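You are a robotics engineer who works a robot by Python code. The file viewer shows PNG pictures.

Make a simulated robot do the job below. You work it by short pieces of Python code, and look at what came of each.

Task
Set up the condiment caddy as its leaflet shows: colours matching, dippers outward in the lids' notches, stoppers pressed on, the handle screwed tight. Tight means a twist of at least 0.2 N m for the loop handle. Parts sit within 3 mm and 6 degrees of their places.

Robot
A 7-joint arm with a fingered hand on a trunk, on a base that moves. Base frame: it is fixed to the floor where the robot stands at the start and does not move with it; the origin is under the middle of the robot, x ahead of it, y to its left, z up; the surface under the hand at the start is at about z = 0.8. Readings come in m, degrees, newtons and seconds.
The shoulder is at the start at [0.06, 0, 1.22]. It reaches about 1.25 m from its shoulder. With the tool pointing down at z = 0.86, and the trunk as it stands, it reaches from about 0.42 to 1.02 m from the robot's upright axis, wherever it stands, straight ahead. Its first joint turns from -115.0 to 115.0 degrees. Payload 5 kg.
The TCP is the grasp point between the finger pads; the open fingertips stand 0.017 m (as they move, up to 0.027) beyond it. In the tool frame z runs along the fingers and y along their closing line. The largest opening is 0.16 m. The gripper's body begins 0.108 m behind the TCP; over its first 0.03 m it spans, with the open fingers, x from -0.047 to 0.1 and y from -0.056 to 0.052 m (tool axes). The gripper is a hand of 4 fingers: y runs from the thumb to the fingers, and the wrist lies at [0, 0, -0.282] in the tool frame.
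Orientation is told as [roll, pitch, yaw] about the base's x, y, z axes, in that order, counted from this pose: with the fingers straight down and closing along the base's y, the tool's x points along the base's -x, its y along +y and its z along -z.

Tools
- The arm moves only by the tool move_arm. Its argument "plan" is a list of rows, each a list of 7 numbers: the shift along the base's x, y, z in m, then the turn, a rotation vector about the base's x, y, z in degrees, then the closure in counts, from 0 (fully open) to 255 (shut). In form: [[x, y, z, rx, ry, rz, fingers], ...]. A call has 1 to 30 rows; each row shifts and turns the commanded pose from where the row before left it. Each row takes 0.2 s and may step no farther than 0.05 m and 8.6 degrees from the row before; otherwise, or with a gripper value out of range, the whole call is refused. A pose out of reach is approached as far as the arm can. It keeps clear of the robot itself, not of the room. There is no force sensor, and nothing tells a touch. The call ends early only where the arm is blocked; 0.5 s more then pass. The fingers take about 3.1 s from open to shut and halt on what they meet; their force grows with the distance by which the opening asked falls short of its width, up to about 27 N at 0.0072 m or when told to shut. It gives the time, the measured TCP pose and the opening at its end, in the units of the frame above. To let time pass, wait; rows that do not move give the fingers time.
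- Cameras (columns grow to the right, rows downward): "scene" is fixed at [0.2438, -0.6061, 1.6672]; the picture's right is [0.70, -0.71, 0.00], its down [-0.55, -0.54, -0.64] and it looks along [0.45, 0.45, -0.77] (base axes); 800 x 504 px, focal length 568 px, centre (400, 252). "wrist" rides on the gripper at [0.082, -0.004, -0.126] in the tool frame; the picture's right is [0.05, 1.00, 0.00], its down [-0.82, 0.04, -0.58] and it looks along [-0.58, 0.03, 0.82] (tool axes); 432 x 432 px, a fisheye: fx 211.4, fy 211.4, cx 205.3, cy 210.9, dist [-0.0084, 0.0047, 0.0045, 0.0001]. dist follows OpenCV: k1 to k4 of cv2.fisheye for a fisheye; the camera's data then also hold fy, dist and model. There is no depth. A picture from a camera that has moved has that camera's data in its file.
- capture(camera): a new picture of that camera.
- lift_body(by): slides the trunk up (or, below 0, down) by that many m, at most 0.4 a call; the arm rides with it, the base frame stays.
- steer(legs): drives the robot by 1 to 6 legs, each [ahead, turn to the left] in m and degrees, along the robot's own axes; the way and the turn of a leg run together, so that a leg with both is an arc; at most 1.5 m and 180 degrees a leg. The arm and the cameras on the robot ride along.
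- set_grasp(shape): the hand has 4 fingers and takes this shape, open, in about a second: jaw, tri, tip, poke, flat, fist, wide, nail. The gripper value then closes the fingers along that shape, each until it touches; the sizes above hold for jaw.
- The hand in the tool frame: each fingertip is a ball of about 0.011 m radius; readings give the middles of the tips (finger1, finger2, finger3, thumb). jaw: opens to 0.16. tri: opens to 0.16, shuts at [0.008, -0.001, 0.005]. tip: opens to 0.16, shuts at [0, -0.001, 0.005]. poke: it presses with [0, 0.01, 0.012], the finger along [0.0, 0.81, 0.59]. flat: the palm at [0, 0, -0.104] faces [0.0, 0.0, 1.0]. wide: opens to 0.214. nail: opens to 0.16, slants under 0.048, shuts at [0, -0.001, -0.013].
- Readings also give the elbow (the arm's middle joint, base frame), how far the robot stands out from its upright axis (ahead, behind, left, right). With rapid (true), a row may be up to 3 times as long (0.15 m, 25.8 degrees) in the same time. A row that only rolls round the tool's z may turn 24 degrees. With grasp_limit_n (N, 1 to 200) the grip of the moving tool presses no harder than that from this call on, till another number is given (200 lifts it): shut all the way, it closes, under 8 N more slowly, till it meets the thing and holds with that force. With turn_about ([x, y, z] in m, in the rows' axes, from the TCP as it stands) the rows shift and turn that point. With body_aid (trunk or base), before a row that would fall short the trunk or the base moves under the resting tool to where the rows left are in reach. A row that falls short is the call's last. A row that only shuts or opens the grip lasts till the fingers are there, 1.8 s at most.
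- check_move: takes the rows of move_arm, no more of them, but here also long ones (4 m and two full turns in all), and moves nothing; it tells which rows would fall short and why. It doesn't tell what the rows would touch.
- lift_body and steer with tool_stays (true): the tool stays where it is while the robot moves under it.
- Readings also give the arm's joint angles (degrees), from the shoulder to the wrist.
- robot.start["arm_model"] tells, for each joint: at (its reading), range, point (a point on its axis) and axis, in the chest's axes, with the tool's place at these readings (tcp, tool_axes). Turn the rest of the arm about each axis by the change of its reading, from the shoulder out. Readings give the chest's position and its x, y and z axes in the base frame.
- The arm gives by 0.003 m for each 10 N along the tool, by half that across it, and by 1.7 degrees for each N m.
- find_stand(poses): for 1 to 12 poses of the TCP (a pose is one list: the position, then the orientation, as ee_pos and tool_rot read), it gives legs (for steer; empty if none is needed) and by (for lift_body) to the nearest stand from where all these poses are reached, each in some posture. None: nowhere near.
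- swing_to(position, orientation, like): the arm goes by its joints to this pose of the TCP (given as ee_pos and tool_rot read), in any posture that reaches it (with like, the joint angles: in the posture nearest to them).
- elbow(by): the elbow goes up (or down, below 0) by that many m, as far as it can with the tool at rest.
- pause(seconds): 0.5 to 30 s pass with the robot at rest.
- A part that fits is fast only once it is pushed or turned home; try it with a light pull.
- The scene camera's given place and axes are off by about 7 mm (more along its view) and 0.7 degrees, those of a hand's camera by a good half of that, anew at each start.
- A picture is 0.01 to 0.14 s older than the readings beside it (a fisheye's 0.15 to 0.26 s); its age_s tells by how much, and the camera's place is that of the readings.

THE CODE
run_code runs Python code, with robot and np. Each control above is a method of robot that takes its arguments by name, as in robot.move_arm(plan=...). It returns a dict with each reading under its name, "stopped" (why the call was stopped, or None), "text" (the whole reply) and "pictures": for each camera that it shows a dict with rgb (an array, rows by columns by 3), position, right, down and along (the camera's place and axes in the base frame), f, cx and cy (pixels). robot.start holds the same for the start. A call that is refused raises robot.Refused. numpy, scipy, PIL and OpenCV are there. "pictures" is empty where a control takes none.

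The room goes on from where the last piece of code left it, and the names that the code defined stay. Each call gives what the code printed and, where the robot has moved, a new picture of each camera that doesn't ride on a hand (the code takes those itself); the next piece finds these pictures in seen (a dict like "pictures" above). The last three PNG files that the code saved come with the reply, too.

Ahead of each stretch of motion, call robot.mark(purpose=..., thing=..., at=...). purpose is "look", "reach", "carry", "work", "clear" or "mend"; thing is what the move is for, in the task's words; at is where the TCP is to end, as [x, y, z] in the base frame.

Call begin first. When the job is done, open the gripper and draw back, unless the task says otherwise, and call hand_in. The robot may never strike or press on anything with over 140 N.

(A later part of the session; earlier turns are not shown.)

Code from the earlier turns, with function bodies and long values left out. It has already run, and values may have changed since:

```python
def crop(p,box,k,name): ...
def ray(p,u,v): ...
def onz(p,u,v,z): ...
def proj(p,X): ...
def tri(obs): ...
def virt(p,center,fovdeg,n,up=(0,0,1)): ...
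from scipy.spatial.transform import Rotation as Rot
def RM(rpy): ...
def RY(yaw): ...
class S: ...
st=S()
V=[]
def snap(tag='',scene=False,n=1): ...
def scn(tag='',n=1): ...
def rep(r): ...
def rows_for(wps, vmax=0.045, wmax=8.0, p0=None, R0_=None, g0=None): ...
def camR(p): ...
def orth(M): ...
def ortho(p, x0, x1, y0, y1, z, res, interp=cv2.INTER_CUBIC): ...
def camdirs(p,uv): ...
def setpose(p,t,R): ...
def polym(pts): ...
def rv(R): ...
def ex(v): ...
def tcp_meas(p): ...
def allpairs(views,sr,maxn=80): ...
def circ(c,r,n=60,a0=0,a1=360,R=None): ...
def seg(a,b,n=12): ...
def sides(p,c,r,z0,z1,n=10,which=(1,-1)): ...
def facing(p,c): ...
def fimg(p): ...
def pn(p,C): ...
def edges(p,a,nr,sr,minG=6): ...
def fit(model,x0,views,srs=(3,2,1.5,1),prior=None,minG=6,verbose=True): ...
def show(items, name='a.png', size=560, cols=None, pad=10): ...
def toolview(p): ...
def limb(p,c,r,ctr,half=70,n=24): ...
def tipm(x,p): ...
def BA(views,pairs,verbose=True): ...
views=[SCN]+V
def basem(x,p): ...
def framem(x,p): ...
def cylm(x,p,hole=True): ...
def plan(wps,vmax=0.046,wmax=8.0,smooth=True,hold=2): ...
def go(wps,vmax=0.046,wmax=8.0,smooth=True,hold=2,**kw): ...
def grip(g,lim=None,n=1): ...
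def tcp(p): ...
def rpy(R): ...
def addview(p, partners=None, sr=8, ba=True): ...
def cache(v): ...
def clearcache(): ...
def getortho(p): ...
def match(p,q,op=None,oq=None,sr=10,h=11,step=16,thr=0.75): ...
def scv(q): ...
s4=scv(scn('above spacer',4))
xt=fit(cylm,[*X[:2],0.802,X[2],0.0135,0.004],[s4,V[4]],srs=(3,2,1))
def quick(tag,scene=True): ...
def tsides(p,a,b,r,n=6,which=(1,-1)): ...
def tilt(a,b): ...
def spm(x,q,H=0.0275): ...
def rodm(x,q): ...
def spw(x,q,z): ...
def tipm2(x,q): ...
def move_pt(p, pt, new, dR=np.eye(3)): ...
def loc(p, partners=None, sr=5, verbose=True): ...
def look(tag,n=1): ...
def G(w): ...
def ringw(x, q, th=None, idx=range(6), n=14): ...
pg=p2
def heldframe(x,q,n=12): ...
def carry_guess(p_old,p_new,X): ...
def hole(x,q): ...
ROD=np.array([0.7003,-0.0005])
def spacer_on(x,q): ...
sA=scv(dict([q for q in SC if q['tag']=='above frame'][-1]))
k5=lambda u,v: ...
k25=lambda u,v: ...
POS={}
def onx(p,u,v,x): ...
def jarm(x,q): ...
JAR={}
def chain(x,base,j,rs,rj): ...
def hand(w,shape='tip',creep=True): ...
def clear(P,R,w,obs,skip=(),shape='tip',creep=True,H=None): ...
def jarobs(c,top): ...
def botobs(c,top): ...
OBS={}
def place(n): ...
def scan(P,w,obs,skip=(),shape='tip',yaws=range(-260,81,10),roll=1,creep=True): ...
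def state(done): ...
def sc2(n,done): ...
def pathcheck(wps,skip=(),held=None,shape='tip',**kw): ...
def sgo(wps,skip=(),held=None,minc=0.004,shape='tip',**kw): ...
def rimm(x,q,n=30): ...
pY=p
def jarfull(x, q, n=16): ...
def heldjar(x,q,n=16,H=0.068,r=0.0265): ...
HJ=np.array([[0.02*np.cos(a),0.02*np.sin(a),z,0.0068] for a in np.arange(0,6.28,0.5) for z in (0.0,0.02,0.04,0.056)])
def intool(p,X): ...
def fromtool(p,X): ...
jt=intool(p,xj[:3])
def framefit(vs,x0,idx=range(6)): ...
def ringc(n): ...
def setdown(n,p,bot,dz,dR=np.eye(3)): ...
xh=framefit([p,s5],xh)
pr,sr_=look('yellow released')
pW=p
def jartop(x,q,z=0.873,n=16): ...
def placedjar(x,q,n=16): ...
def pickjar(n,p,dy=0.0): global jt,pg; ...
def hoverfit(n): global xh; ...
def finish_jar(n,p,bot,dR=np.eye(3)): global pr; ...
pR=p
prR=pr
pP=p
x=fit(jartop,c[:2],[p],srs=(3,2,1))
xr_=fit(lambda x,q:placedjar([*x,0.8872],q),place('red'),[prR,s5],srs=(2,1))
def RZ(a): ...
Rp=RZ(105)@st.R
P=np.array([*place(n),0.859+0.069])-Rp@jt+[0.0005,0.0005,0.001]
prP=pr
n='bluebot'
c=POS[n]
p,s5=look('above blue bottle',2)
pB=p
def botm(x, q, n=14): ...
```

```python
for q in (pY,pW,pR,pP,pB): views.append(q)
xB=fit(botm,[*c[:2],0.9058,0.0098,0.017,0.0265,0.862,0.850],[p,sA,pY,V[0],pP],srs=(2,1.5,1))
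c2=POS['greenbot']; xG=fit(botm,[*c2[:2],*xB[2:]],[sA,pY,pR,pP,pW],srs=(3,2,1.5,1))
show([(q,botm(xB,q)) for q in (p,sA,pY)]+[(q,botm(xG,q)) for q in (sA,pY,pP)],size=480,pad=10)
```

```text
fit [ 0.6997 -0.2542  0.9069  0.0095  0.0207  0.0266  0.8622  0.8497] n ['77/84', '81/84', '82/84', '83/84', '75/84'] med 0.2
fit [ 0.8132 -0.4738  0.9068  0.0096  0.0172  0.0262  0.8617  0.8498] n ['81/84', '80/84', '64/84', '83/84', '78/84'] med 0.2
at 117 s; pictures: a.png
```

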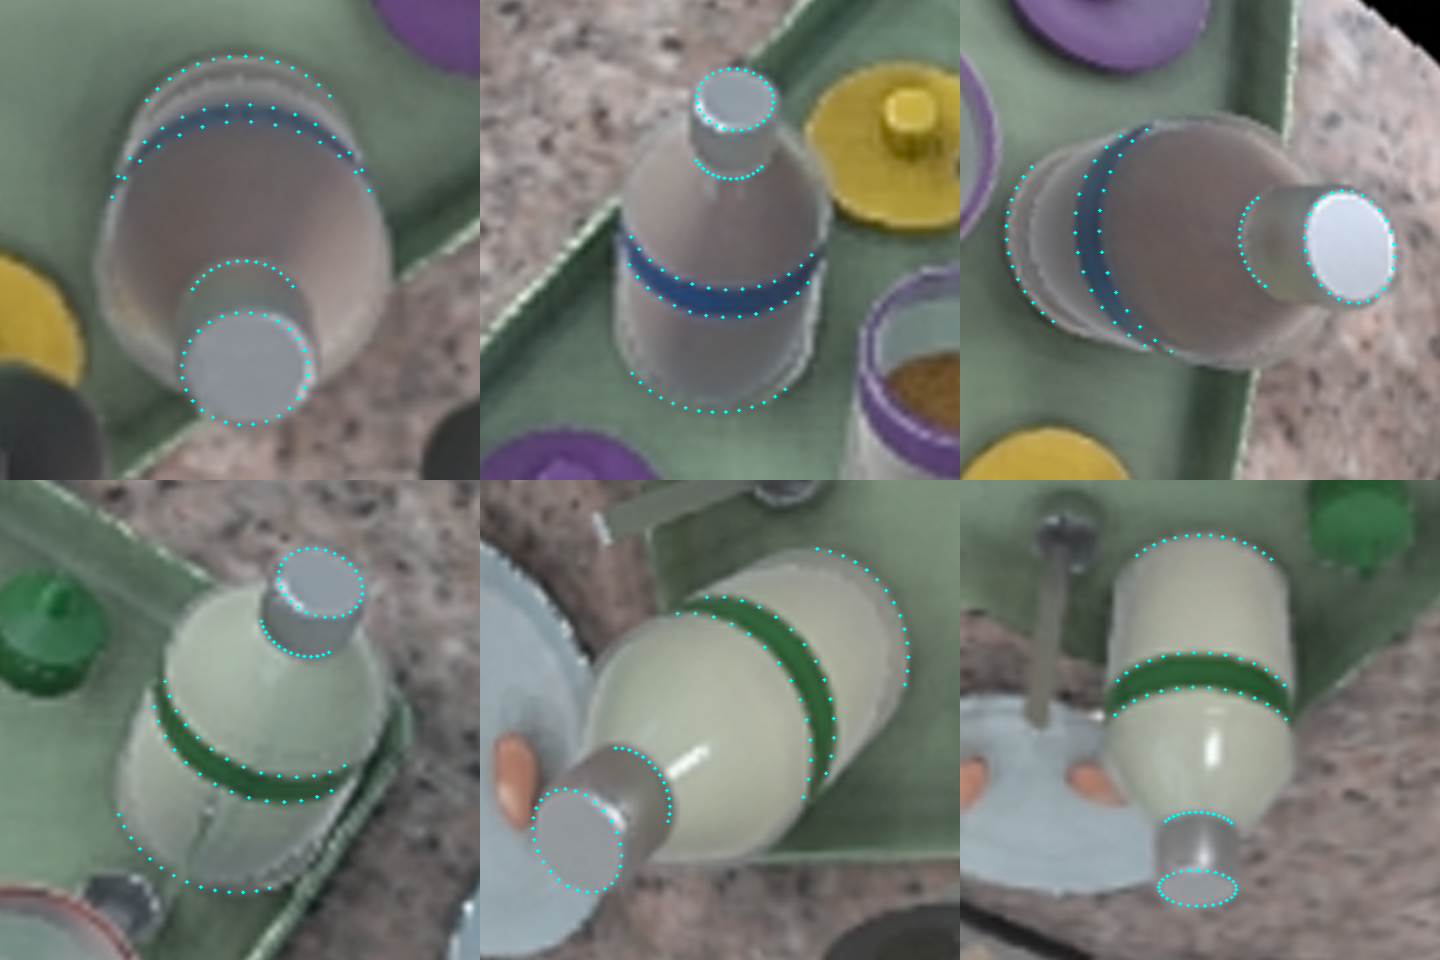

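```python
HB=np.array([[0.02*np.cos(a),0.02*np.sin(a),z,0.0068] for a in np.arange(0,6.28,0.5) for z in (0.04,0.06,0.08,0.096)])
def heldbot(x,q,n=14):
    R=tilt(x[3],x[4]); c=np.array(x[:3]); f=facing(q,c); ax=R[:,2]; r=0.0265
    L=[circ(c-ax*0.045,r,n,f-55,f+55,R),circ(c-ax*0.057,r,n,f-55,f+55,R),circ(c-ax*0.1025,r,n,f-50,f+50,R)]
    if q.get('model'): L+=[circ(c,0.0095,n,f-60,f+60,R),circ(c,0.0097,n,f+130,f+230,R)]
    else: L+=[tsides(q,c-ax*0.098,c-ax*0.045,r,8),circ(c,0.0095,8,f-60,f+60,R)]
    return np.vstack(L)
def pickbot(n,p,c):
    global jt,pg
    t,R=tcp(p); P=st.p+np.array([c[0],c[1],0.9055])-t
    sgo([(P+[0,0,0.012],None,None,0.02),(P,None,None,0.008)],skip=(n,),hold=0)
    grip(255,15); assert 0.012<st.last['grip_width']<0.023
    pg,s_=look(n+' gripped')
    xj=fit(lambda x,q:heldbot([x[0],x[1],0.9068,x[2],x[3]],q),[c[0],c[1],0,0],[pg],srs=(3,2,1),prior=[1,1,2,2]); jt=intool(pg,[*xj[:2],0.9068]); print('in tool',jt)
    del OBS[n]
def hoverbot(n):
    global xh
    p,s5=look(n+' over ring',2)
    xj=fit(heldbot,[*fromtool(p,jt),0,0],[p,s5],srs=(4,3,2,1),prior=[1,1,0.002,3,3]); print('by hand',fromtool(p,jt))
    xh=framefit([p,s5],xh); bot=xj[:3]-tilt(*xj[3:])[:,2]*0.1035
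    show([(p,np.vstack([heldbot(xj,p),heldframe(xh,p,4)])),(s5,np.vstack([heldbot(xj,s5),heldframe(xh,s5,4)]))],size=760)
    print('bottom',bot,'ring',ringc(n),'label',place(n)); return p,xj,bot
n='bluebot'; pickbot(n,p,xB)
robot.mark(purpose='carry',thing='blue bottle',at=[*place(n),0.919])
Rp=st.R; P=np.array([*place(n),0.859+0.1035])-Rp@jt+[0.0015,0.0005,0.002]
sgo([(st.p+[0,0,0.02],None,None,0.010),(st.p+[0.001,0.01,0.068],None,None,0.025),(P+[0,-0.025,0.008],None,None,0.03),(P,None,None,0.012)],held=HB)
p,xj,bot=hoverbot(n)
```

```text
min clearance (np.float64(0.0635), 'spare-dipA', array([ 0.702, -0.253,  0.907]))
t 118.4 ee [0.7015, -0.2547, 0.9067] [2.1, 0.1, 54.7] w 0.0389 err mm [-0.5 -1.4 -0.2] stopped None
t 120.9 ee [0.7041, -0.2534, 0.9075] [2.1, 0.1, 54.6] w 0.0169 err mm [ 2.1 -0.1  0.6] stopped None
[[0.0296, 0.1029, 0.0019], [0.0001, 0.0182, 0.0058], [-0.0302, 0.0977, 0.0032], [-0.0002, -0.0199, 0.0037]]
loc n 390 med 0.05 vs reading mm [-2.2 -1.6 -2.1] [ 0.08 -0.07 -0.01] tcp [ 0.7007 -0.2552  0.9049] vs cmd [-1.3 -2.  -2. ] [-0.03  0.04 -0.28]
fit [ 0.7001 -0.2551 -0.1554 -0.8804] n ['64/70'] med 0.13
in tool [ 0.0003  0.0006 -0.0018]
min clearance (np.float64(0.0102), 'held-frame', array([ 0.715, -0.072,  0.963]))
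t 124.3 ee [0.7152, -0.0725, 0.9632] [2.1, 0.1, 54.7] w 0.0169 err mm [ 0.3 -0.3  0.6] stopped None
loc n 764 med 0.07 vs reading mm [ 0.6 -1.9 -1.5] [ 0.06 -0.   -0.02] tcp [ 0.7152 -0.0744  0.9613] vs cmd [ 0.3 -2.1 -1.3] [-0.    0.11 -0.25]
fit [ 0.7146 -0.0744  0.9636 -0.0659 -0.5599] n ['65/70', '65/66'] med 0.23
by hand [ 0.7146 -0.0743  0.9632]
fit [  0.7003  -0.0007   0.8485 -20.5369  -0.0395   0.2802] n ['145/240', '168/240'] med 0.29
bottom [ 0.7157 -0.0746  0.8601] ring [ 0.7123 -0.0727] label [ 0.7128 -0.0726]
at 124 s; pictures: scene, a.png
```

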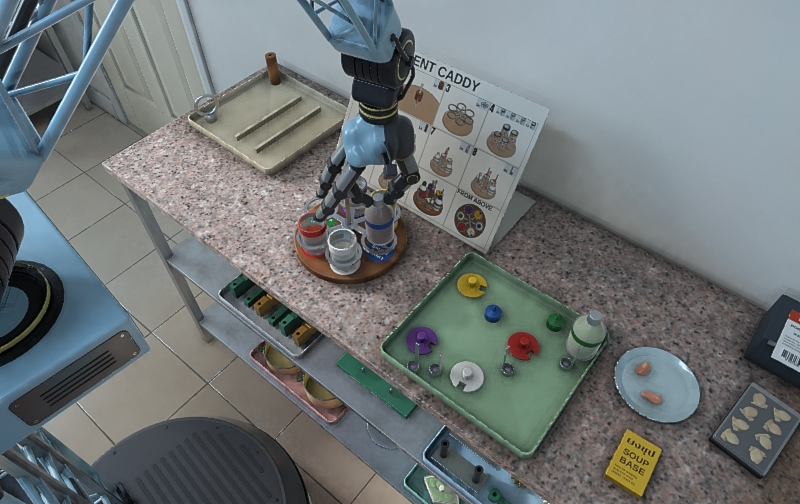

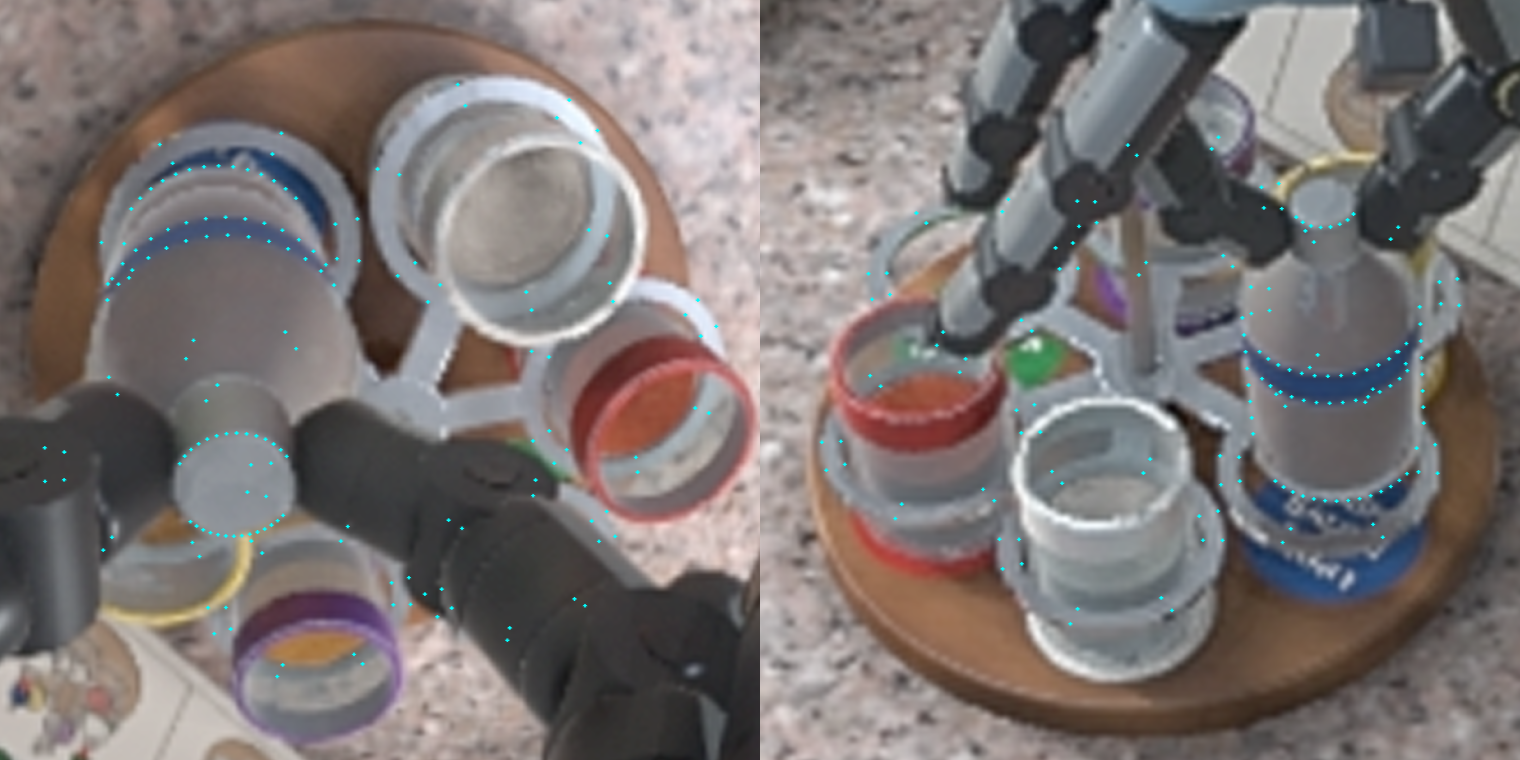

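```python
def setbot(n,p,xj,bot):
    global pr
    tg=(ringc(n)*2+place(n))/3; bt=intool(p,bot)
    P,R=move_pt(p,bot,[*tg,0.8525],tilt(-xj[3]*0.7,-xj[4]*0.7))
    go([(P,R,None,0.004)],hold=2)
    q=loc(snap(n+' at ring')); b=fromtool(q,bt); print('foot',b,'target',tg); assert np.linalg.norm(b[:2]-tg)<0.0025
    P,R=move_pt(q,b,[*tg,0.8505]); Pz=P.copy(); Pz[2]=st.p[2]+(tcp(pg)[0][2]+0.0138)-tcp(q)[0][2]
    go([(P,R,None,0.003),(P-[0,0,0.008],R,None,0.005),(Pz+[0,0,0.006],R,None,0.012),(Pz,R,None,0.003)],hold=1)
    q,s_=look(n+' down'); e=tcp(q)[0]-q['cp']; print(fromtool(q,jt)); assert e[2]<0.002
    robot.mark(purpose='clear',thing=n[:-3]+' bottle',at=[*place(n),0.97])
    grip(G(0.04)); pr,sr_=look(n+' released')
    OBS[n]=botobs(place(n),0.921)
setbot(n,p,xj,bot); prB=pr
n='greenbot'; c=xG; OBS[n]=botobs(c,0.907)
robot.mark(purpose='reach',thing='green bottle',at=[c[0],c[1],0.9055])
sgo([(st.p+[0,0,0.045],None,None,0.03),([c[0]-0.008,c[1]+0.03,0.955],RM([2,0,55]),None),([c[0],c[1]+0.002,0.942],None,None,0.015)])
p,s5=look('above green bottle',2); pG=p
xG2=fit(lambda x,q:heldbot([*x,0.9068,0,0],q),c[:2],[p],srs=(3,2,1))
xb_=fit(lambda x,q:heldbot([*x,0.921,0,0],q)[np.r_[0:28,-8:0]],place('blue'),[prB,s5],srs=(2,1))
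crop(p,(0,0,432,432),2.5,'b.png')
show([(p,heldbot([*xG2,0.9068,0,0],p)),(s5,heldbot([*xb_,0.921,0,0],s5))],size=500,pad=20)
```

```text
t 125.8 ee [0.7133, -0.0722, 0.955] [2.1, 0.1, 54.7] w 0.0169 err mm [ 0.9 -1.8 -0. ] stopped None
loc n 735 med 0.08 vs reading mm [-0.5 -0.3 -0.6] [ 0.1  -0.03  0.04] tcp [ 0.7133 -0.072   0.954 ] vs cmd [ 1.  -1.5 -1. ] [-0.03 -0.28 -0.22]
foot [ 0.7138 -0.0721  0.8528] target [ 0.7124 -0.0727]
t 128.7 ee [0.7123, -0.0717, 0.9192] [2.1, 0.1, 54.7] w 0.0169 err mm [ 1.3 -0.7 -0.6] stopped None
loc n 594 med 0.07 vs reading mm [-0.4 -1.5 -0.3] [ 0.06  0.07 -0.02] tcp [ 0.7114 -0.0725  0.9189] vs cmd [ 0.4 -1.5 -0.9] [-0.05 -0.26 -0.25]
[ 0.7108 -0.0724  0.9208]
t 130.3 ee [0.7122, -0.0716, 0.9192] [2.1, 0.1, 54.7] w 0.0391 err mm [ 1.2 -0.6 -0.6] stopped None
[[0.03, 0.1227, -0.0129], [-0.0004, 0.0296, 0.0065], [-0.0304, 0.1249, -0.0145], [0.0008, -0.0333, 0.0045]]
loc n 646 med 0.07 vs reading mm [-0.2 -1.7 -0.4] [0.06 0.07 0.  ] tcp [ 0.7115 -0.0726  0.9188] vs cmd [ 0.5 -1.6 -1. ] [-0.04 -0.25 -0.22]
min clearance (np.float64(0.0072), 'thumb-bluebot', array([ 0.711, -0.071,  0.923]))
t 134.1 ee [0.8139, -0.4732, 0.9403] [2.1, 0.1, 54.7] w 0.0391 err mm [ 0.7 -1.4 -1.7] stopped None
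loc n 379 med 0.07 vs reading mm [-0.2 -1.8 -0.1] [0.18 0.07 0.16] tcp [ 0.8138 -0.475   0.9399] vs cmd [ 0.6 -3.2 -2.1] [ 0.12  0.17 -0.05]
fit [ 0.8131 -0.4745] n ['68/70'] med 0.15
fit [ 0.7117 -0.0732] n ['35/36', '36/36'] med 0.12
at 134 s; pictures: scene, b.png, a.png
```

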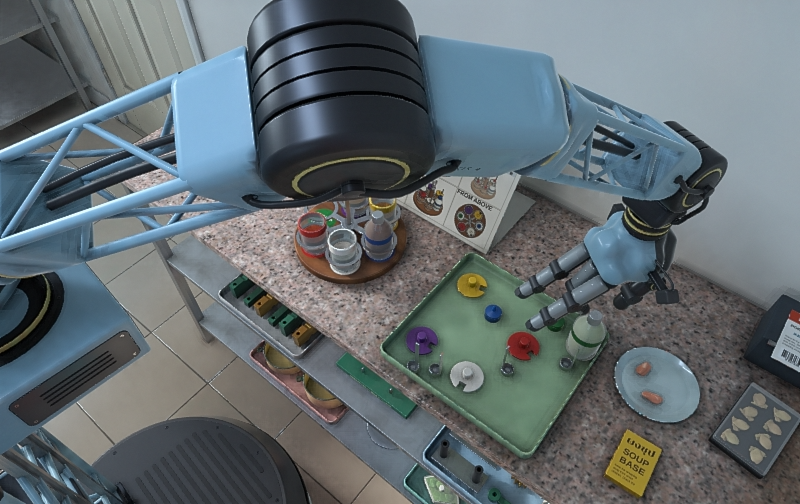

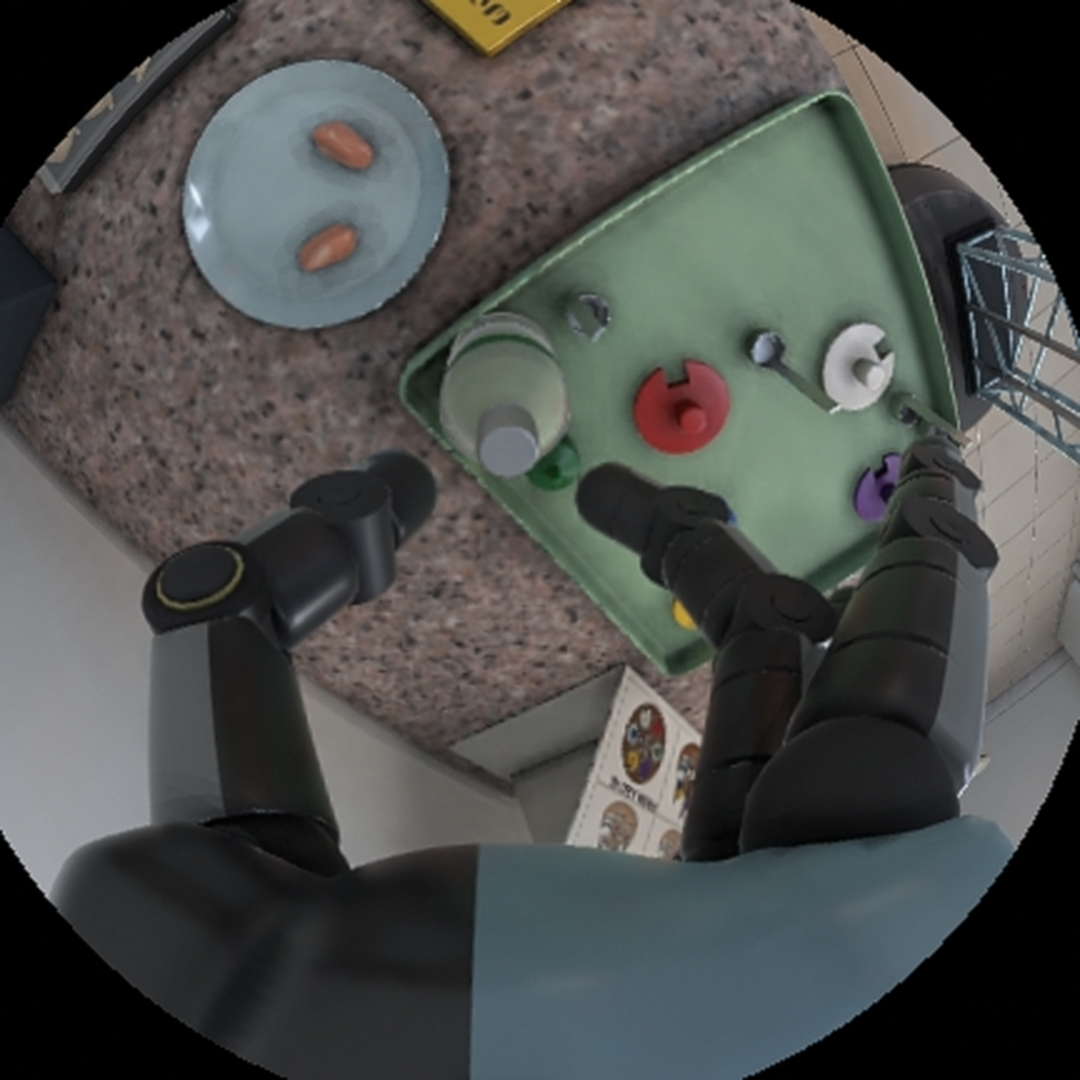

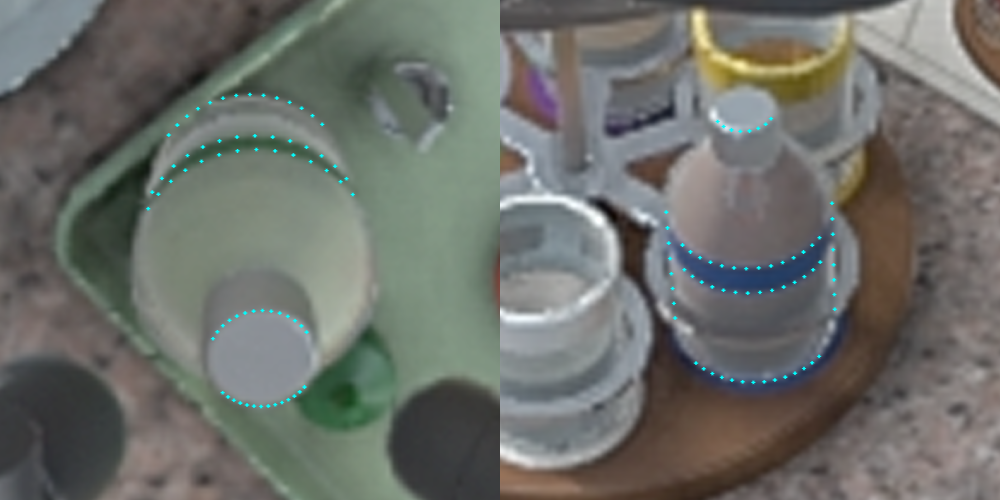

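```python
views.append(pG)
pickbot(n,p,xG2)
robot.mark(purpose='carry',thing='green bottle',at=[*place(n),0.919])
Rp=st.R; P=np.array([*place(n),0.859+0.1035])-Rp@jt+[0.0,0.001,0.002]
sgo([(st.p+[0,0,0.02],None,None,0.010),(st.p+[0.0,0.015,0.09],None,None,0.03),([0.775,-0.12,1.012],None,None,0.04),([0.755,0.035,1.012],None,None,0.04),([P[0]+0.003,P[1],1.008],None,None,0.03),(P+[0,0,0.012],None,None,0.018),(P,None,None,0.010)],held=HB)
p,xj,bot=hoverbot(n)
```

```text
min clearance (np.float64(0.0333), 'finger-dipD', array([ 0.812, -0.471,  0.908]))
t 135.6 ee [0.8134, -0.472, 0.9066] [2.1, 0.1, 54.7] w 0.0391 err mm [ 0.9 -0.7 -1. ] stopped None
t 137.3 ee [0.8124, -0.4719, 0.9049] [2.1, 0.1, 54.7] w 0.0182 err mm [-0.1 -0.6 -2.7] stopped None
[[0.0304, 0.115, -0.0069], [-0.0001, 0.018, 0.0054], [-0.0299, 0.109, -0.0007], [-0.0015, -0.0209, 0.0039]]
loc n 391 med 0.05 vs reading mm [-0.5 -2.2 -0.7] [0.17 0.01 0.2 ] tcp [ 0.8121 -0.474   0.9046] vs cmd [-0.4 -2.7 -3. ] [ 0.09  0.12 -0.04]
fit [ 0.8128 -0.4746  0.0567 -0.4956] n ['67/70'] med 0.16
in tool [ 0.     -0.0008 -0.0023]
min clearance (np.float64(0.0067), 'held-dipD', array([ 0.812, -0.471,  0.91 ]))
t 143.3 ee [0.6885, 0.0724, 0.9616] [2.1, 0.1, 54.6] w 0.0182 err mm [ 1.4 -0.8 -0.7] stopped None
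loc n 647 med 0.08 vs reading mm [-0.3 -0.1 -0.8] [-0.01  0.03  0.08] tcp [0.688  0.0719 0.9609] vs cmd [ 0.9 -1.3 -1.4] [-0.03  0.11 -0.25]
fit [ 0.689   0.0715  0.9627 -0.0678 -0.2719] n ['67/70', '62/66'] med 0.13
by hand [0.6887 0.0713 0.9631]
fit [  0.7002  -0.0002   0.8484 -20.6521  -0.16     0.1763] n ['167/240', '179/240'] med 0.24
bottom [0.6895 0.0714 0.8592] ring [0.6883 0.0718] label [0.6878 0.0716]
at 143 s; pictures: scene, a.png
```

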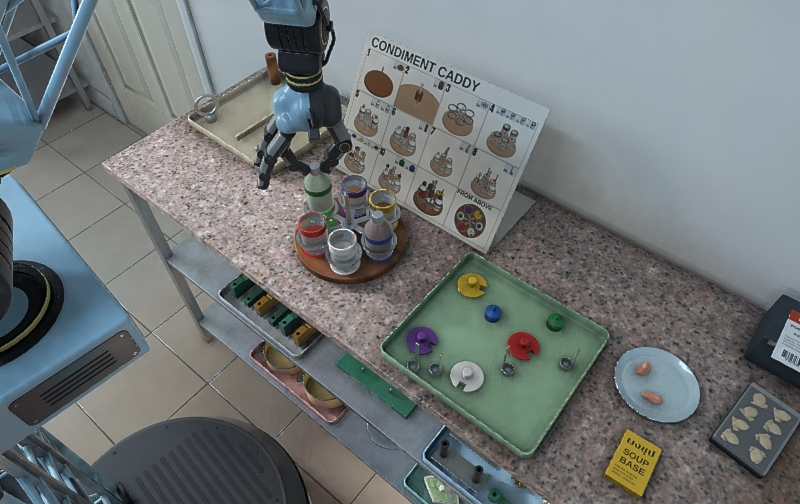

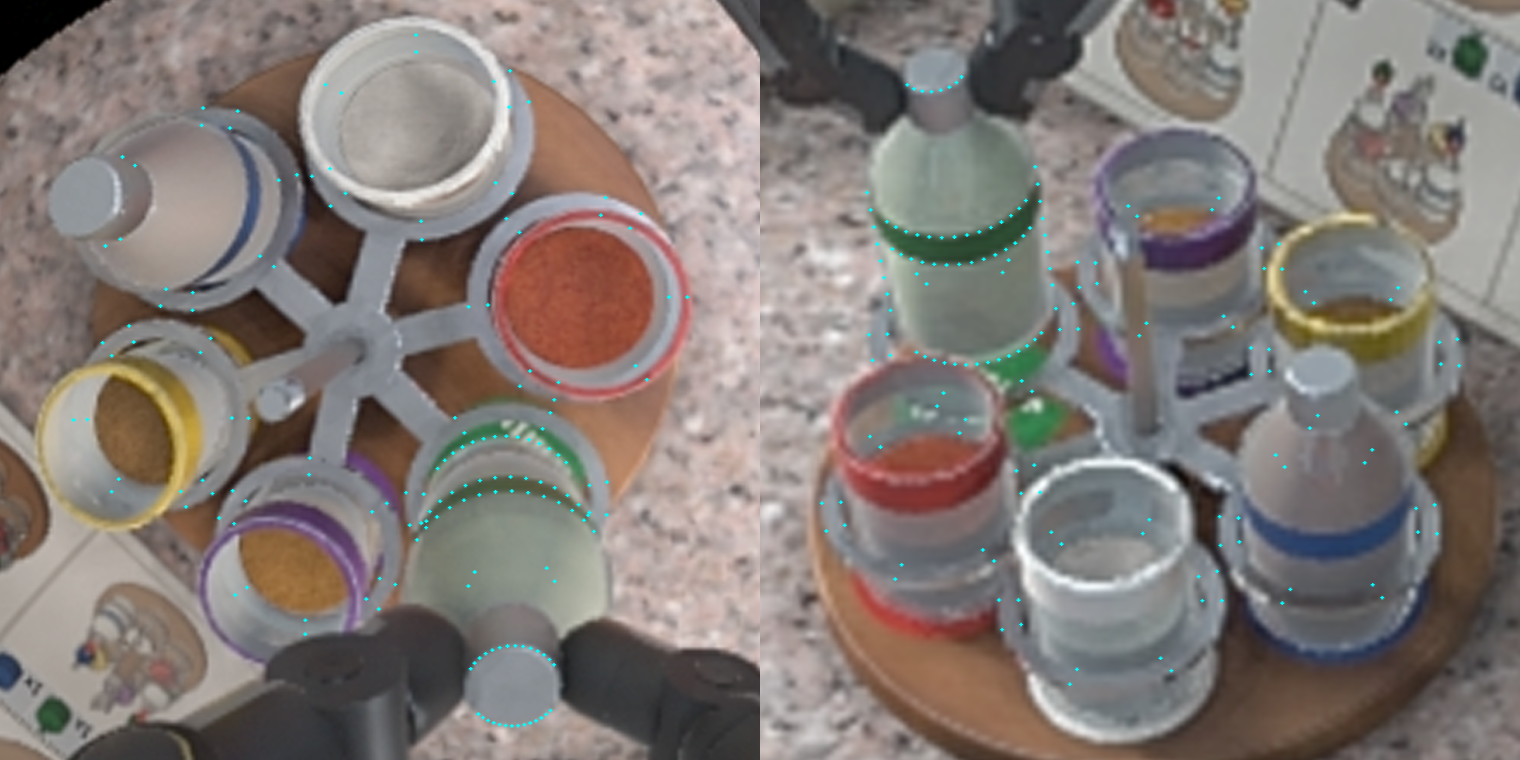

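```python
setbot(n,p,xj,bot); prG=pr
W=[onz(V[3],*k25(*a),0.7985) for a in ((350,612),(500,607),(680,602))]+[onz(V[4],*k25(*a),0.7985) for a in ((380,683),(595,691))]+[onz(sA,*a,0.7985) for a in((560,203),(700,277))]
print(np.array(W))
xt=fit(cylm,xt,[s4,V[4]],srs=(2,1))
del OBS['frame']
a=scan([*ROD,0.9255],0.036,{k:v for k,v in OBS.items() if k!='rod'},yaws=range(-90,61,10)); print({k:(round(v[0]*1e3),v[1]) for k,v in a.items()})
print(robot.check_move(plan=[[0,0,0.05,0,0,0,190],[xt[0]-st.p[0],xt[1]-st.p[1],0.925-st.p[2]-0.05,0,0,-48,190],[0,0,-0.047,0,0,0,190]])['text'])
```

```text
t 144.6 ee [0.6872, 0.0727, 0.9545] [2.1, 0.1, 54.7] w 0.0182 err mm [ 1.  -0.8 -1.1] stopped None
loc n 612 med 0.07 vs reading mm [-0.6 -1.3 -0.5] [0.02 0.04 0.07] tcp [0.6862 0.072  0.9537] vs cmd [ 0.  -1.5 -1.8] [-0.08 -0.09 -0.18]
foot [0.6877 0.0715 0.8521] target [0.6882 0.0717]
t 146.7 ee [0.6889, 0.0726, 0.9196] [2.1, 0.1, 54.7] w 0.018 err mm [ 2.2 -1.1 -0.6] stopped None
loc n 491 med 0.07 vs reading mm [-0.9 -0.4 -0.7] [0.04 0.05 0.02] tcp [0.6872 0.0723 0.9188] vs cmd [ 0.6 -1.5 -1.3] [-0.06 -0.05 -0.17]
[0.6879 0.0717 0.9211]
t 148.4 ee [0.6885, 0.0726, 0.9191] [2.1, 0.1, 54.7] w 0.0412 err mm [ 1.8 -1.1 -1.1] stopped None
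[[0.03, 0.1231, -0.0142], [0.0003, 0.0314, 0.0056], [-0.0298, 0.1245, -0.0143], [0.0007, -0.0326, 0.0045]]
loc n 609 med 0.06 vs reading mm [-0.3 -0.6 -1.1] [0.05 0.07 0.03] tcp [0.6875 0.0721 0.918 ] vs cmd [ 0.8 -1.6 -2.2] [-0.05 -0.02 -0.16]
[[ 1.0265  0.2434  0.7985]
 [ 1.011   0.3733  0.7985]
 [ 1.0008  0.5259  0.7985]
 [ 0.9994  0.4975  0.7985]
 [ 0.9877  0.6369  0.7985]
 [ 1.0848 -0.2449  0.7985]
 [ 1.1081 -0.5511  0.7985]]
fit [0.9268 0.5483 0.8022 0.8826 0.0136 0.0037] n ['57/58', '54/58'] med 0.15
{-90: (27, 'spare-yellow'), -80: (26, 'spare-purple'), -70: (26, 'spare-purple'), -60: (26, 'spare-purple'), -50: (26, 'thumb-white'), -40: (26, 'spare-purple'), -30: (20, 'spare-greenbot'), -20: (10, 'spare-greenbot'), -10: (5, 'spare-greenbot'), 0: (8, 'spare-greenbot'), 10: (10, 'finger-greenbot'), 20: (7, 'spare-greenbot'), 30: (5, 'spare-greenbot'), 40: (11, 'spare-greenbot'), 50: (20, 'spare-greenbot'), 60: (26, 'spare-red')}
every row is in reach
fingertips at the last pose, as now bent (base frame): [[0.883, 0.667, 0.895], [0.924, 0.579, 0.872], [0.943, 0.674, 0.895], [0.932, 0.515, 0.872]]
at 148 s; pictures: scene
```

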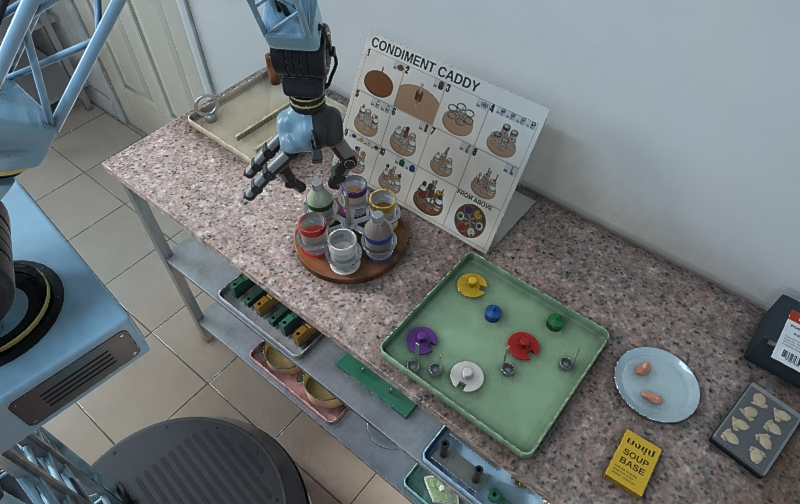

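```python
OBS['tube']=[(xt[0],xt[1],0.0136,0.8826)]; OBS['loop']=[(0.718,0.538,0.032,0.895)]
robot.mark(purpose='reach',thing='tall sleeve of the caddy',at=[xt[0],xt[1],0.878])
Rt=RM([2,-8,6])
sgo([(st.p+[0,0,0.048],None,None,0.03),([0.78,0.33,0.965],RM([2,-4,25]),G(0.044)),([xt[0]-0.015,xt[1]-0.02,0.935],Rt,None,0.04),([xt[0],xt[1],0.918],None,None,0.012)])
p,s5=look('above tube',2); pT=p; print(st.last['joint angles'])
xg_=fit(lambda x,q:heldbot([*x,0.921,0,0],q)[np.r_[0:28,-8:0]],place('green'),[prG,s5],srs=(2,1))
def tubem(x,q,H=0.0803,r=0.0137,n=14):
    R=tilt(x[3],x[4]); top=np.array(x[:3]); bot=top-R[:,2]*H; f=facing(q,top)
    if q.get('model'):
        return np.vstack([circ(top,r,n,f+130,f+230,R),circ(top,0.0044,n,R=R),circ(bot,r,n,f-80,f+80,R),tsides(q,bot+R[:,2]*0.003,top-R[:,2]*0.03,r,12)])
    return np.vstack([circ(bot,r,n,f-80,f+80,R),tsides(q,bot+R[:,2]*0.003,top-R[:,2]*0.03,r,14)])
xu=fit(lambda x,q:tubem([x[0],x[1],0.8826,0,0],q),xt[:2],[p],srs=(4,3,2,1))
crop(p,(0,0,432,432),2.5,'b.png')
show([(p,tubem([*xu,0.8826,0,0],p)),(s5,tubem([*xu,0.8826,0,0],s5))],size=500,pad=20)
```

```text
min clearance (np.float64(0.0075), 'thumb-greenbot', array([0.687, 0.074, 0.926]))
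t 153.2 ee [0.9282, 0.5479, 0.9156] [1.8, -7.9, 6.0] w 0.0441 err mm [ 1.4 -0.4 -2.4] stopped None
no granite
[-28.7, 68.7, 19.0, 50.1, -24.0, 56.4, -49.2]
fit [0.6889 0.0714] n ['36/36', '36/36'] med 0.14
fit [0.9265 0.5476] n ['66/66'] med 0.19
at 153 s; pictures: scene, b.png, a.png
```

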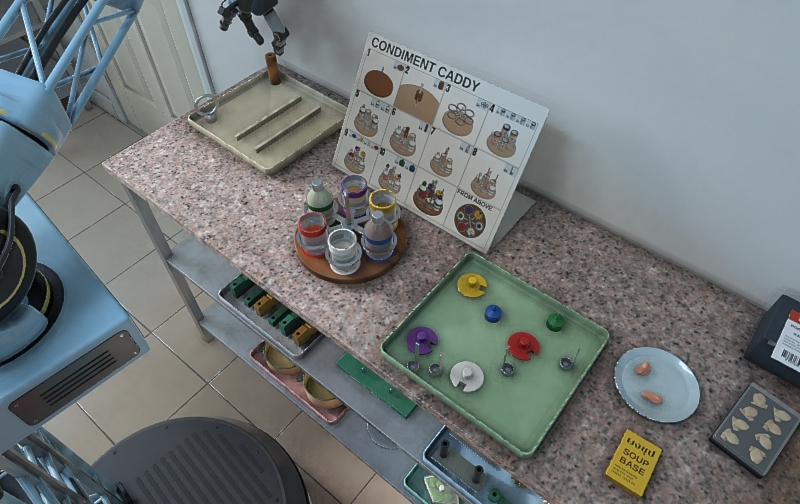

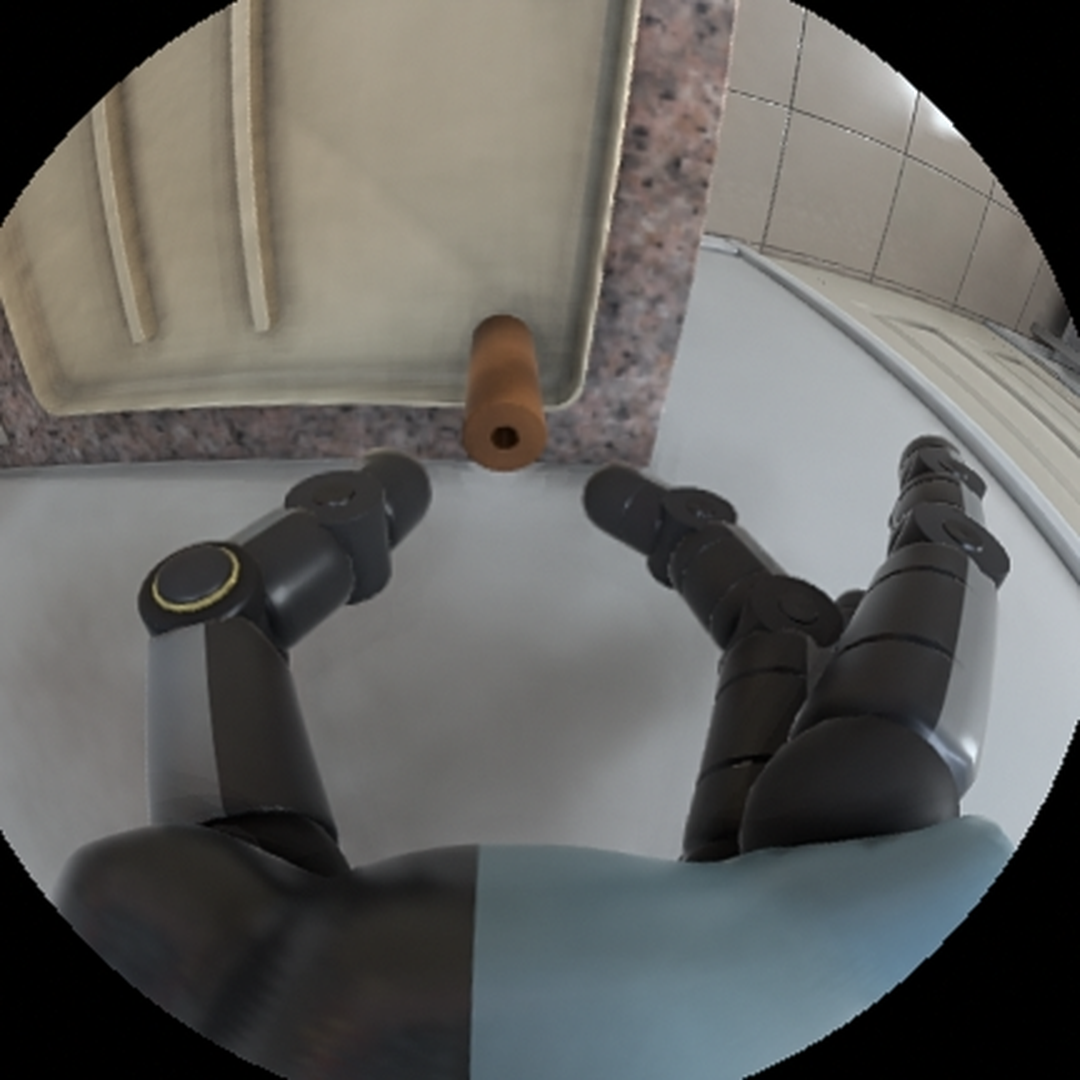

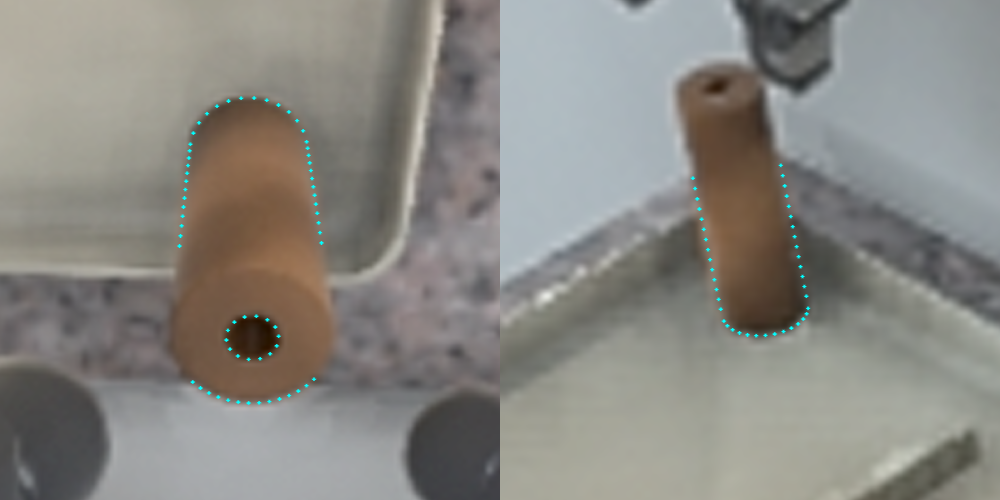

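```python
t,R=tcp(p); P=st.p+np.array([*xu,0.8736])-R@np.array([0,-0.0005,0.005])-t; print(P)
sgo([(P+[0,0,0.012],None,None,0.02),(P,None,None,0.008)],skip=('tube',),hold=1)
p0=quick('at tube',False)
grip(255,10); assert 0.019<st.last['grip_width']<0.028
pg,s_=quick('tube gripped')
x0=fit(tubem,[*xu,0.8826,0,0],[p0],srs=(3,2,1),prior=[1,1,0.0003,5,5])
x1=fit(tubem,x0,[pg],srs=(3,2,1),prior=[1,1,0.0003,5,5])
show([(p0,tubem(x0,p0)),(pg,tubem(x1,pg))],size=560,pad=20)
```

```text
[0.9251 0.5476 0.8813]
min clearance (np.float64(0.1054), 'body-loop', array([0.925, 0.548, 0.881]))
t 154.6 ee [0.9263, 0.5474, 0.8787] [1.8, -7.9, 6.0] w 0.0441 err mm [ 1.2 -0.2 -2.6] stopped None
t 156.5 ee [0.9263, 0.5474, 0.8785] [1.8, -7.9, 6.0] w 0.023 err mm [ 1.2 -0.2 -2.8] stopped None
[[0.0297, 0.1094, -0.005], [-0.0001, 0.0216, 0.0055], [-0.03, 0.1096, -0.0031], [0.0001, -0.0221, 0.0042]]
fit [ 0.9254  0.5483  0.8825 -0.1178 -0.3272] n ['65/66'] med 0.17
fit [ 0.9271  0.5481  0.8825 -0.6706  0.1119] n ['65/66'] med 0.21
at 157 s; pictures: scene, a.png
```

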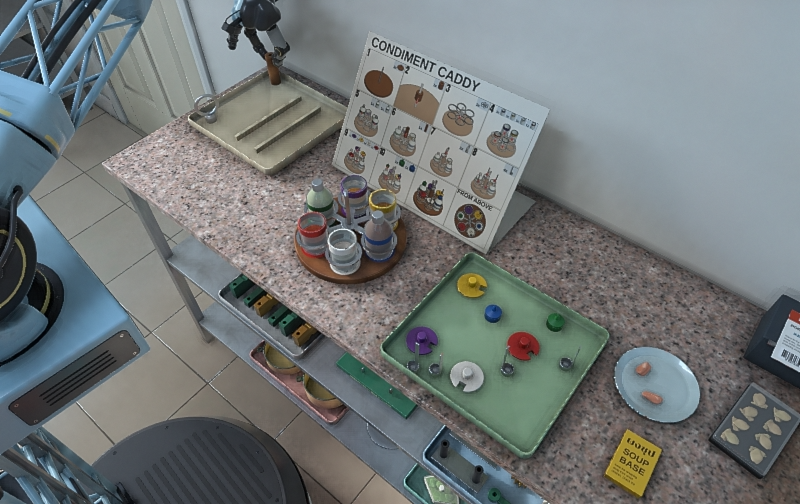

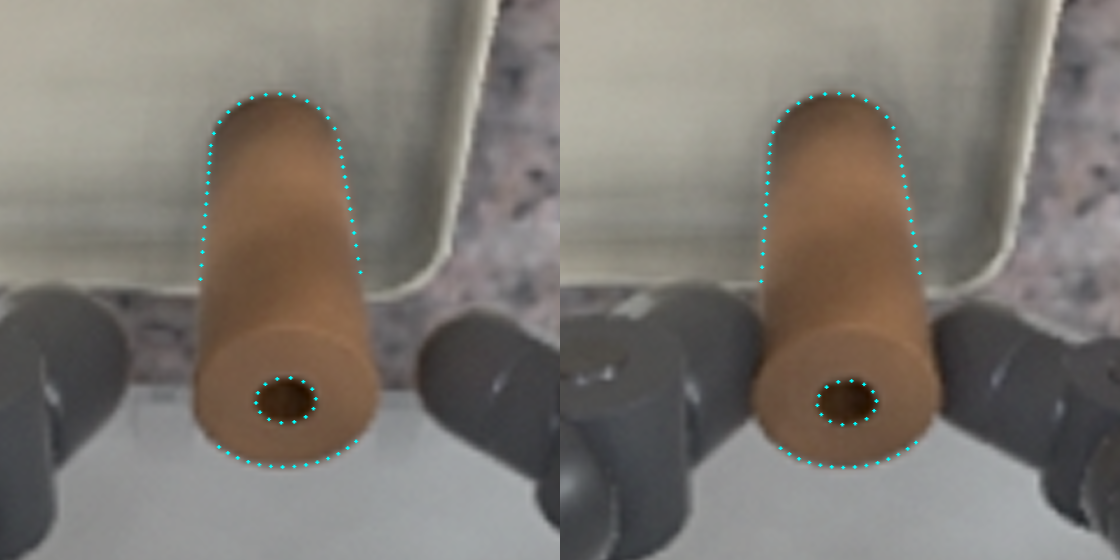

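```python
robot.mark(purpose='carry',thing='tall sleeve of the caddy',at=[*ROD,0.926])
tt=intool(pg,x1[:3]); tb=intool(pg,x1[:3]-tilt(*x1[3:])[:,2]*0.0803); del OBS['tube']
HT=np.array([[*(tt+(tb-tt)*s*0.84),0.0137] for s in np.linspace(0,1,8)])
Rp=RZ(-46)@tilt(0.5,0)@st.R; P=np.array([*ROD,0.955])-Rp@tb+[0,0,0.001]
sgo([(st.p+[-0.002,0,0.018],None,None,0.012),(st.p+[-0.03,-0.04,0.07],None,None,0.03),([0.78,0.27,1.03],RZ(-22)@st.R,None,0.042),(P+[0.004,0.025,0.004],Rp,None,0.04),(P,None,None,0.012)],held=HT)
p,s5=look('tube over rod',2)
def tubefit(p,s5):
    top=fromtool(p,tt); b=fromtool(p,tb); a=(top-b)/np.linalg.norm(top-b); g=[*top,-np.degrees(a[1]),np.degrees(a[0])]
    xw=fit(tubem,g,[p],srs=(3,2,1),prior=[1,1,0.0005,5,5]); xx=fit(tubem,xw,[p,s5],srs=(2,1.5,1),prior=[1,1,0.002,5,5])
    bo=lambda x:x[:3]-tilt(*x[3:])[:,2]*0.0803
    print('bottom by hand',b,'wrist',bo(xw),'both',bo(xx)); return xx,bo(xx)
xx,bot=tubefit(p,s5)
pGr=[v for v in V if v['tag']=='greenbot over ring'][0]; pPr=[v for v in V if v['tag']=='purple over ring'][0]; pYr=[v for v in V if v['tag']=='yellow over ring'][0]
def threadm(x,q):
    f=facing(q,x[:2]); return np.vstack([circ(x[:3],x[3],14,f+100,f+260),sides(q,x[:2],x[4],x[2]-0.010,x[2]-0.002,6)])
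xth=fit(threadm,[*ROD,0.9403,0.0037,0.004],[pGr,pPr,pYr,prG],srs=(1.5,1,1))
show([(p,tubem(xx,p)),(s5,tubem(xx,s5))]+[(q,threadm(xth,q)) for q in (pGr,pPr,pYr,prG)],size=480,pad=12)
```

```text
min clearance (np.float64(0.0141), 'held-rod', array([ 0.699, -0.001,  1.032]))
t 161.9 ee [0.6998, -0.0017, 1.0309] [2.4, -7.9, -40.1] w 0.023 err mm [ 0.6 -1.2 -1.4] stopped None
loc n 901 med 0.06 vs reading mm [ 0.7  0.2 -0.9] [-0.06 -0.12  0.13] tcp [ 0.701  -0.0011  1.0305] vs cmd [ 1.8 -0.5 -1.7] [-0.01  0.07  0.04]
fit [ 0.7023 -0.0012  1.0346  0.2188 -0.0472] n ['63/66'] med 0.19
fit [ 0.7021 -0.0011  1.0349  0.2139 -0.2754] n ['65/66', '39/42'] med 0.23
bottom by hand [ 0.702  -0.0011  0.9543] wrist [ 0.7024 -0.0009  0.9543] both [ 0.7025 -0.0008  0.9546]
fit [ 0.6998 -0.0006  0.9399  0.0038  0.0041] n ['24/26', '22/26', '26/26', '20/26'] med 0.22
at 162 s; pictures: scene, a.png
```

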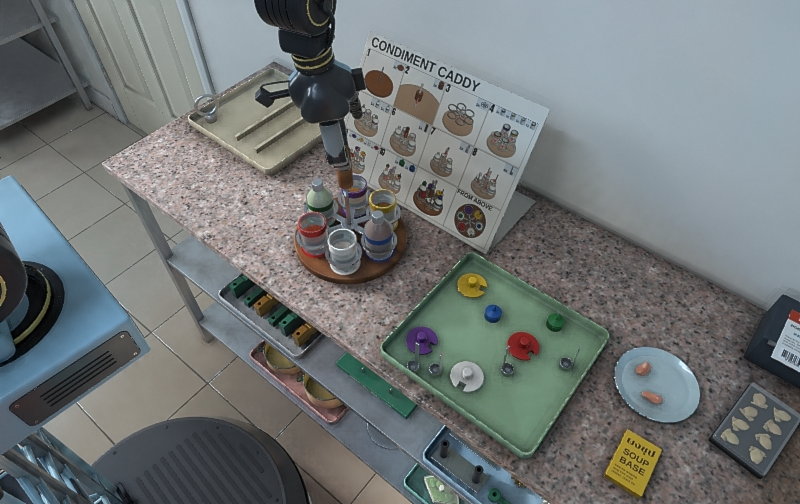

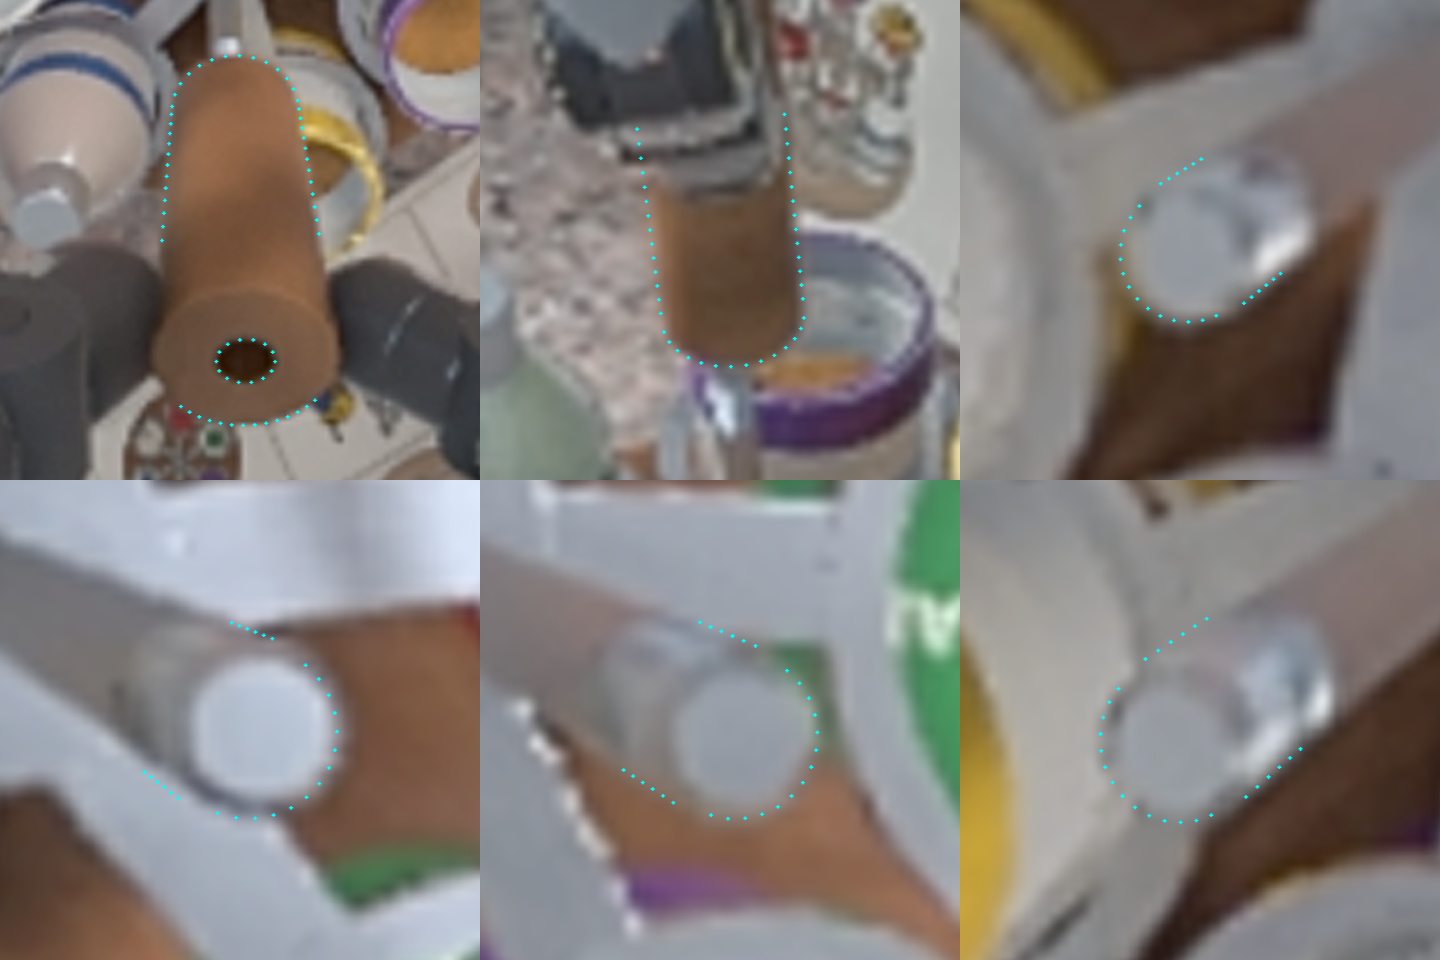

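```python
ROD=np.array([0.7000,-0.0005])
tt=intool(p,xx[:3]); tb=intool(p,bot)
P,R=move_pt(p,bot,[*ROD,0.9435],tilt(-0.2,0.15))
go([(P,R,None,0.005)],hold=2)
p,s5=look('tube at tip',2); xx,bot=tubefit(p,s5)
xr=fit(lambda x,q:sides(q,x[:2],x[2],0.87,0.90,20),[*ROD,0.0037],[p,s5],srs=(1.5,1,1))
show([(q,np.vstack([tubem(xx,q),sides(q,xr[:2],xr[2],0.87,0.9,8)]),[*ROD,0.93],30) for q in (p,s5)],size=600)
```

```text
t 163.4 ee [0.6988, -0.0002, 1.0209] [2.4, -7.9, -40.1] w 0.023 err mm [ 1.9 -0.3 -0.3] stopped None
loc n 874 med 0.06 vs reading mm [-1.   0.5 -0.9] [-0.08 -0.09  0.06] tcp [ 0.6974 -0.0001  1.0186] vs cmd [ 0.5 -0.1 -2.6] [ 0.15 -0.07  0.04]
fit [ 0.6987 -0.0002  1.0227  0.1181  0.0056] n ['61/66'] med 0.19
fit [ 0.6991 -0.0004  1.0222  0.2214 -0.0217] n ['60/66', '41/42'] med 0.22
bottom by hand [0.6989 0.0001 0.9426] wrist [ 0.6986 -0.      0.9424] both [ 0.6991 -0.0001  0.9419]
fit [ 0.6999 -0.0006  0.0042] n ['39/40', '40/40'] med 0.14
at 163 s; pictures: scene, a.png
```

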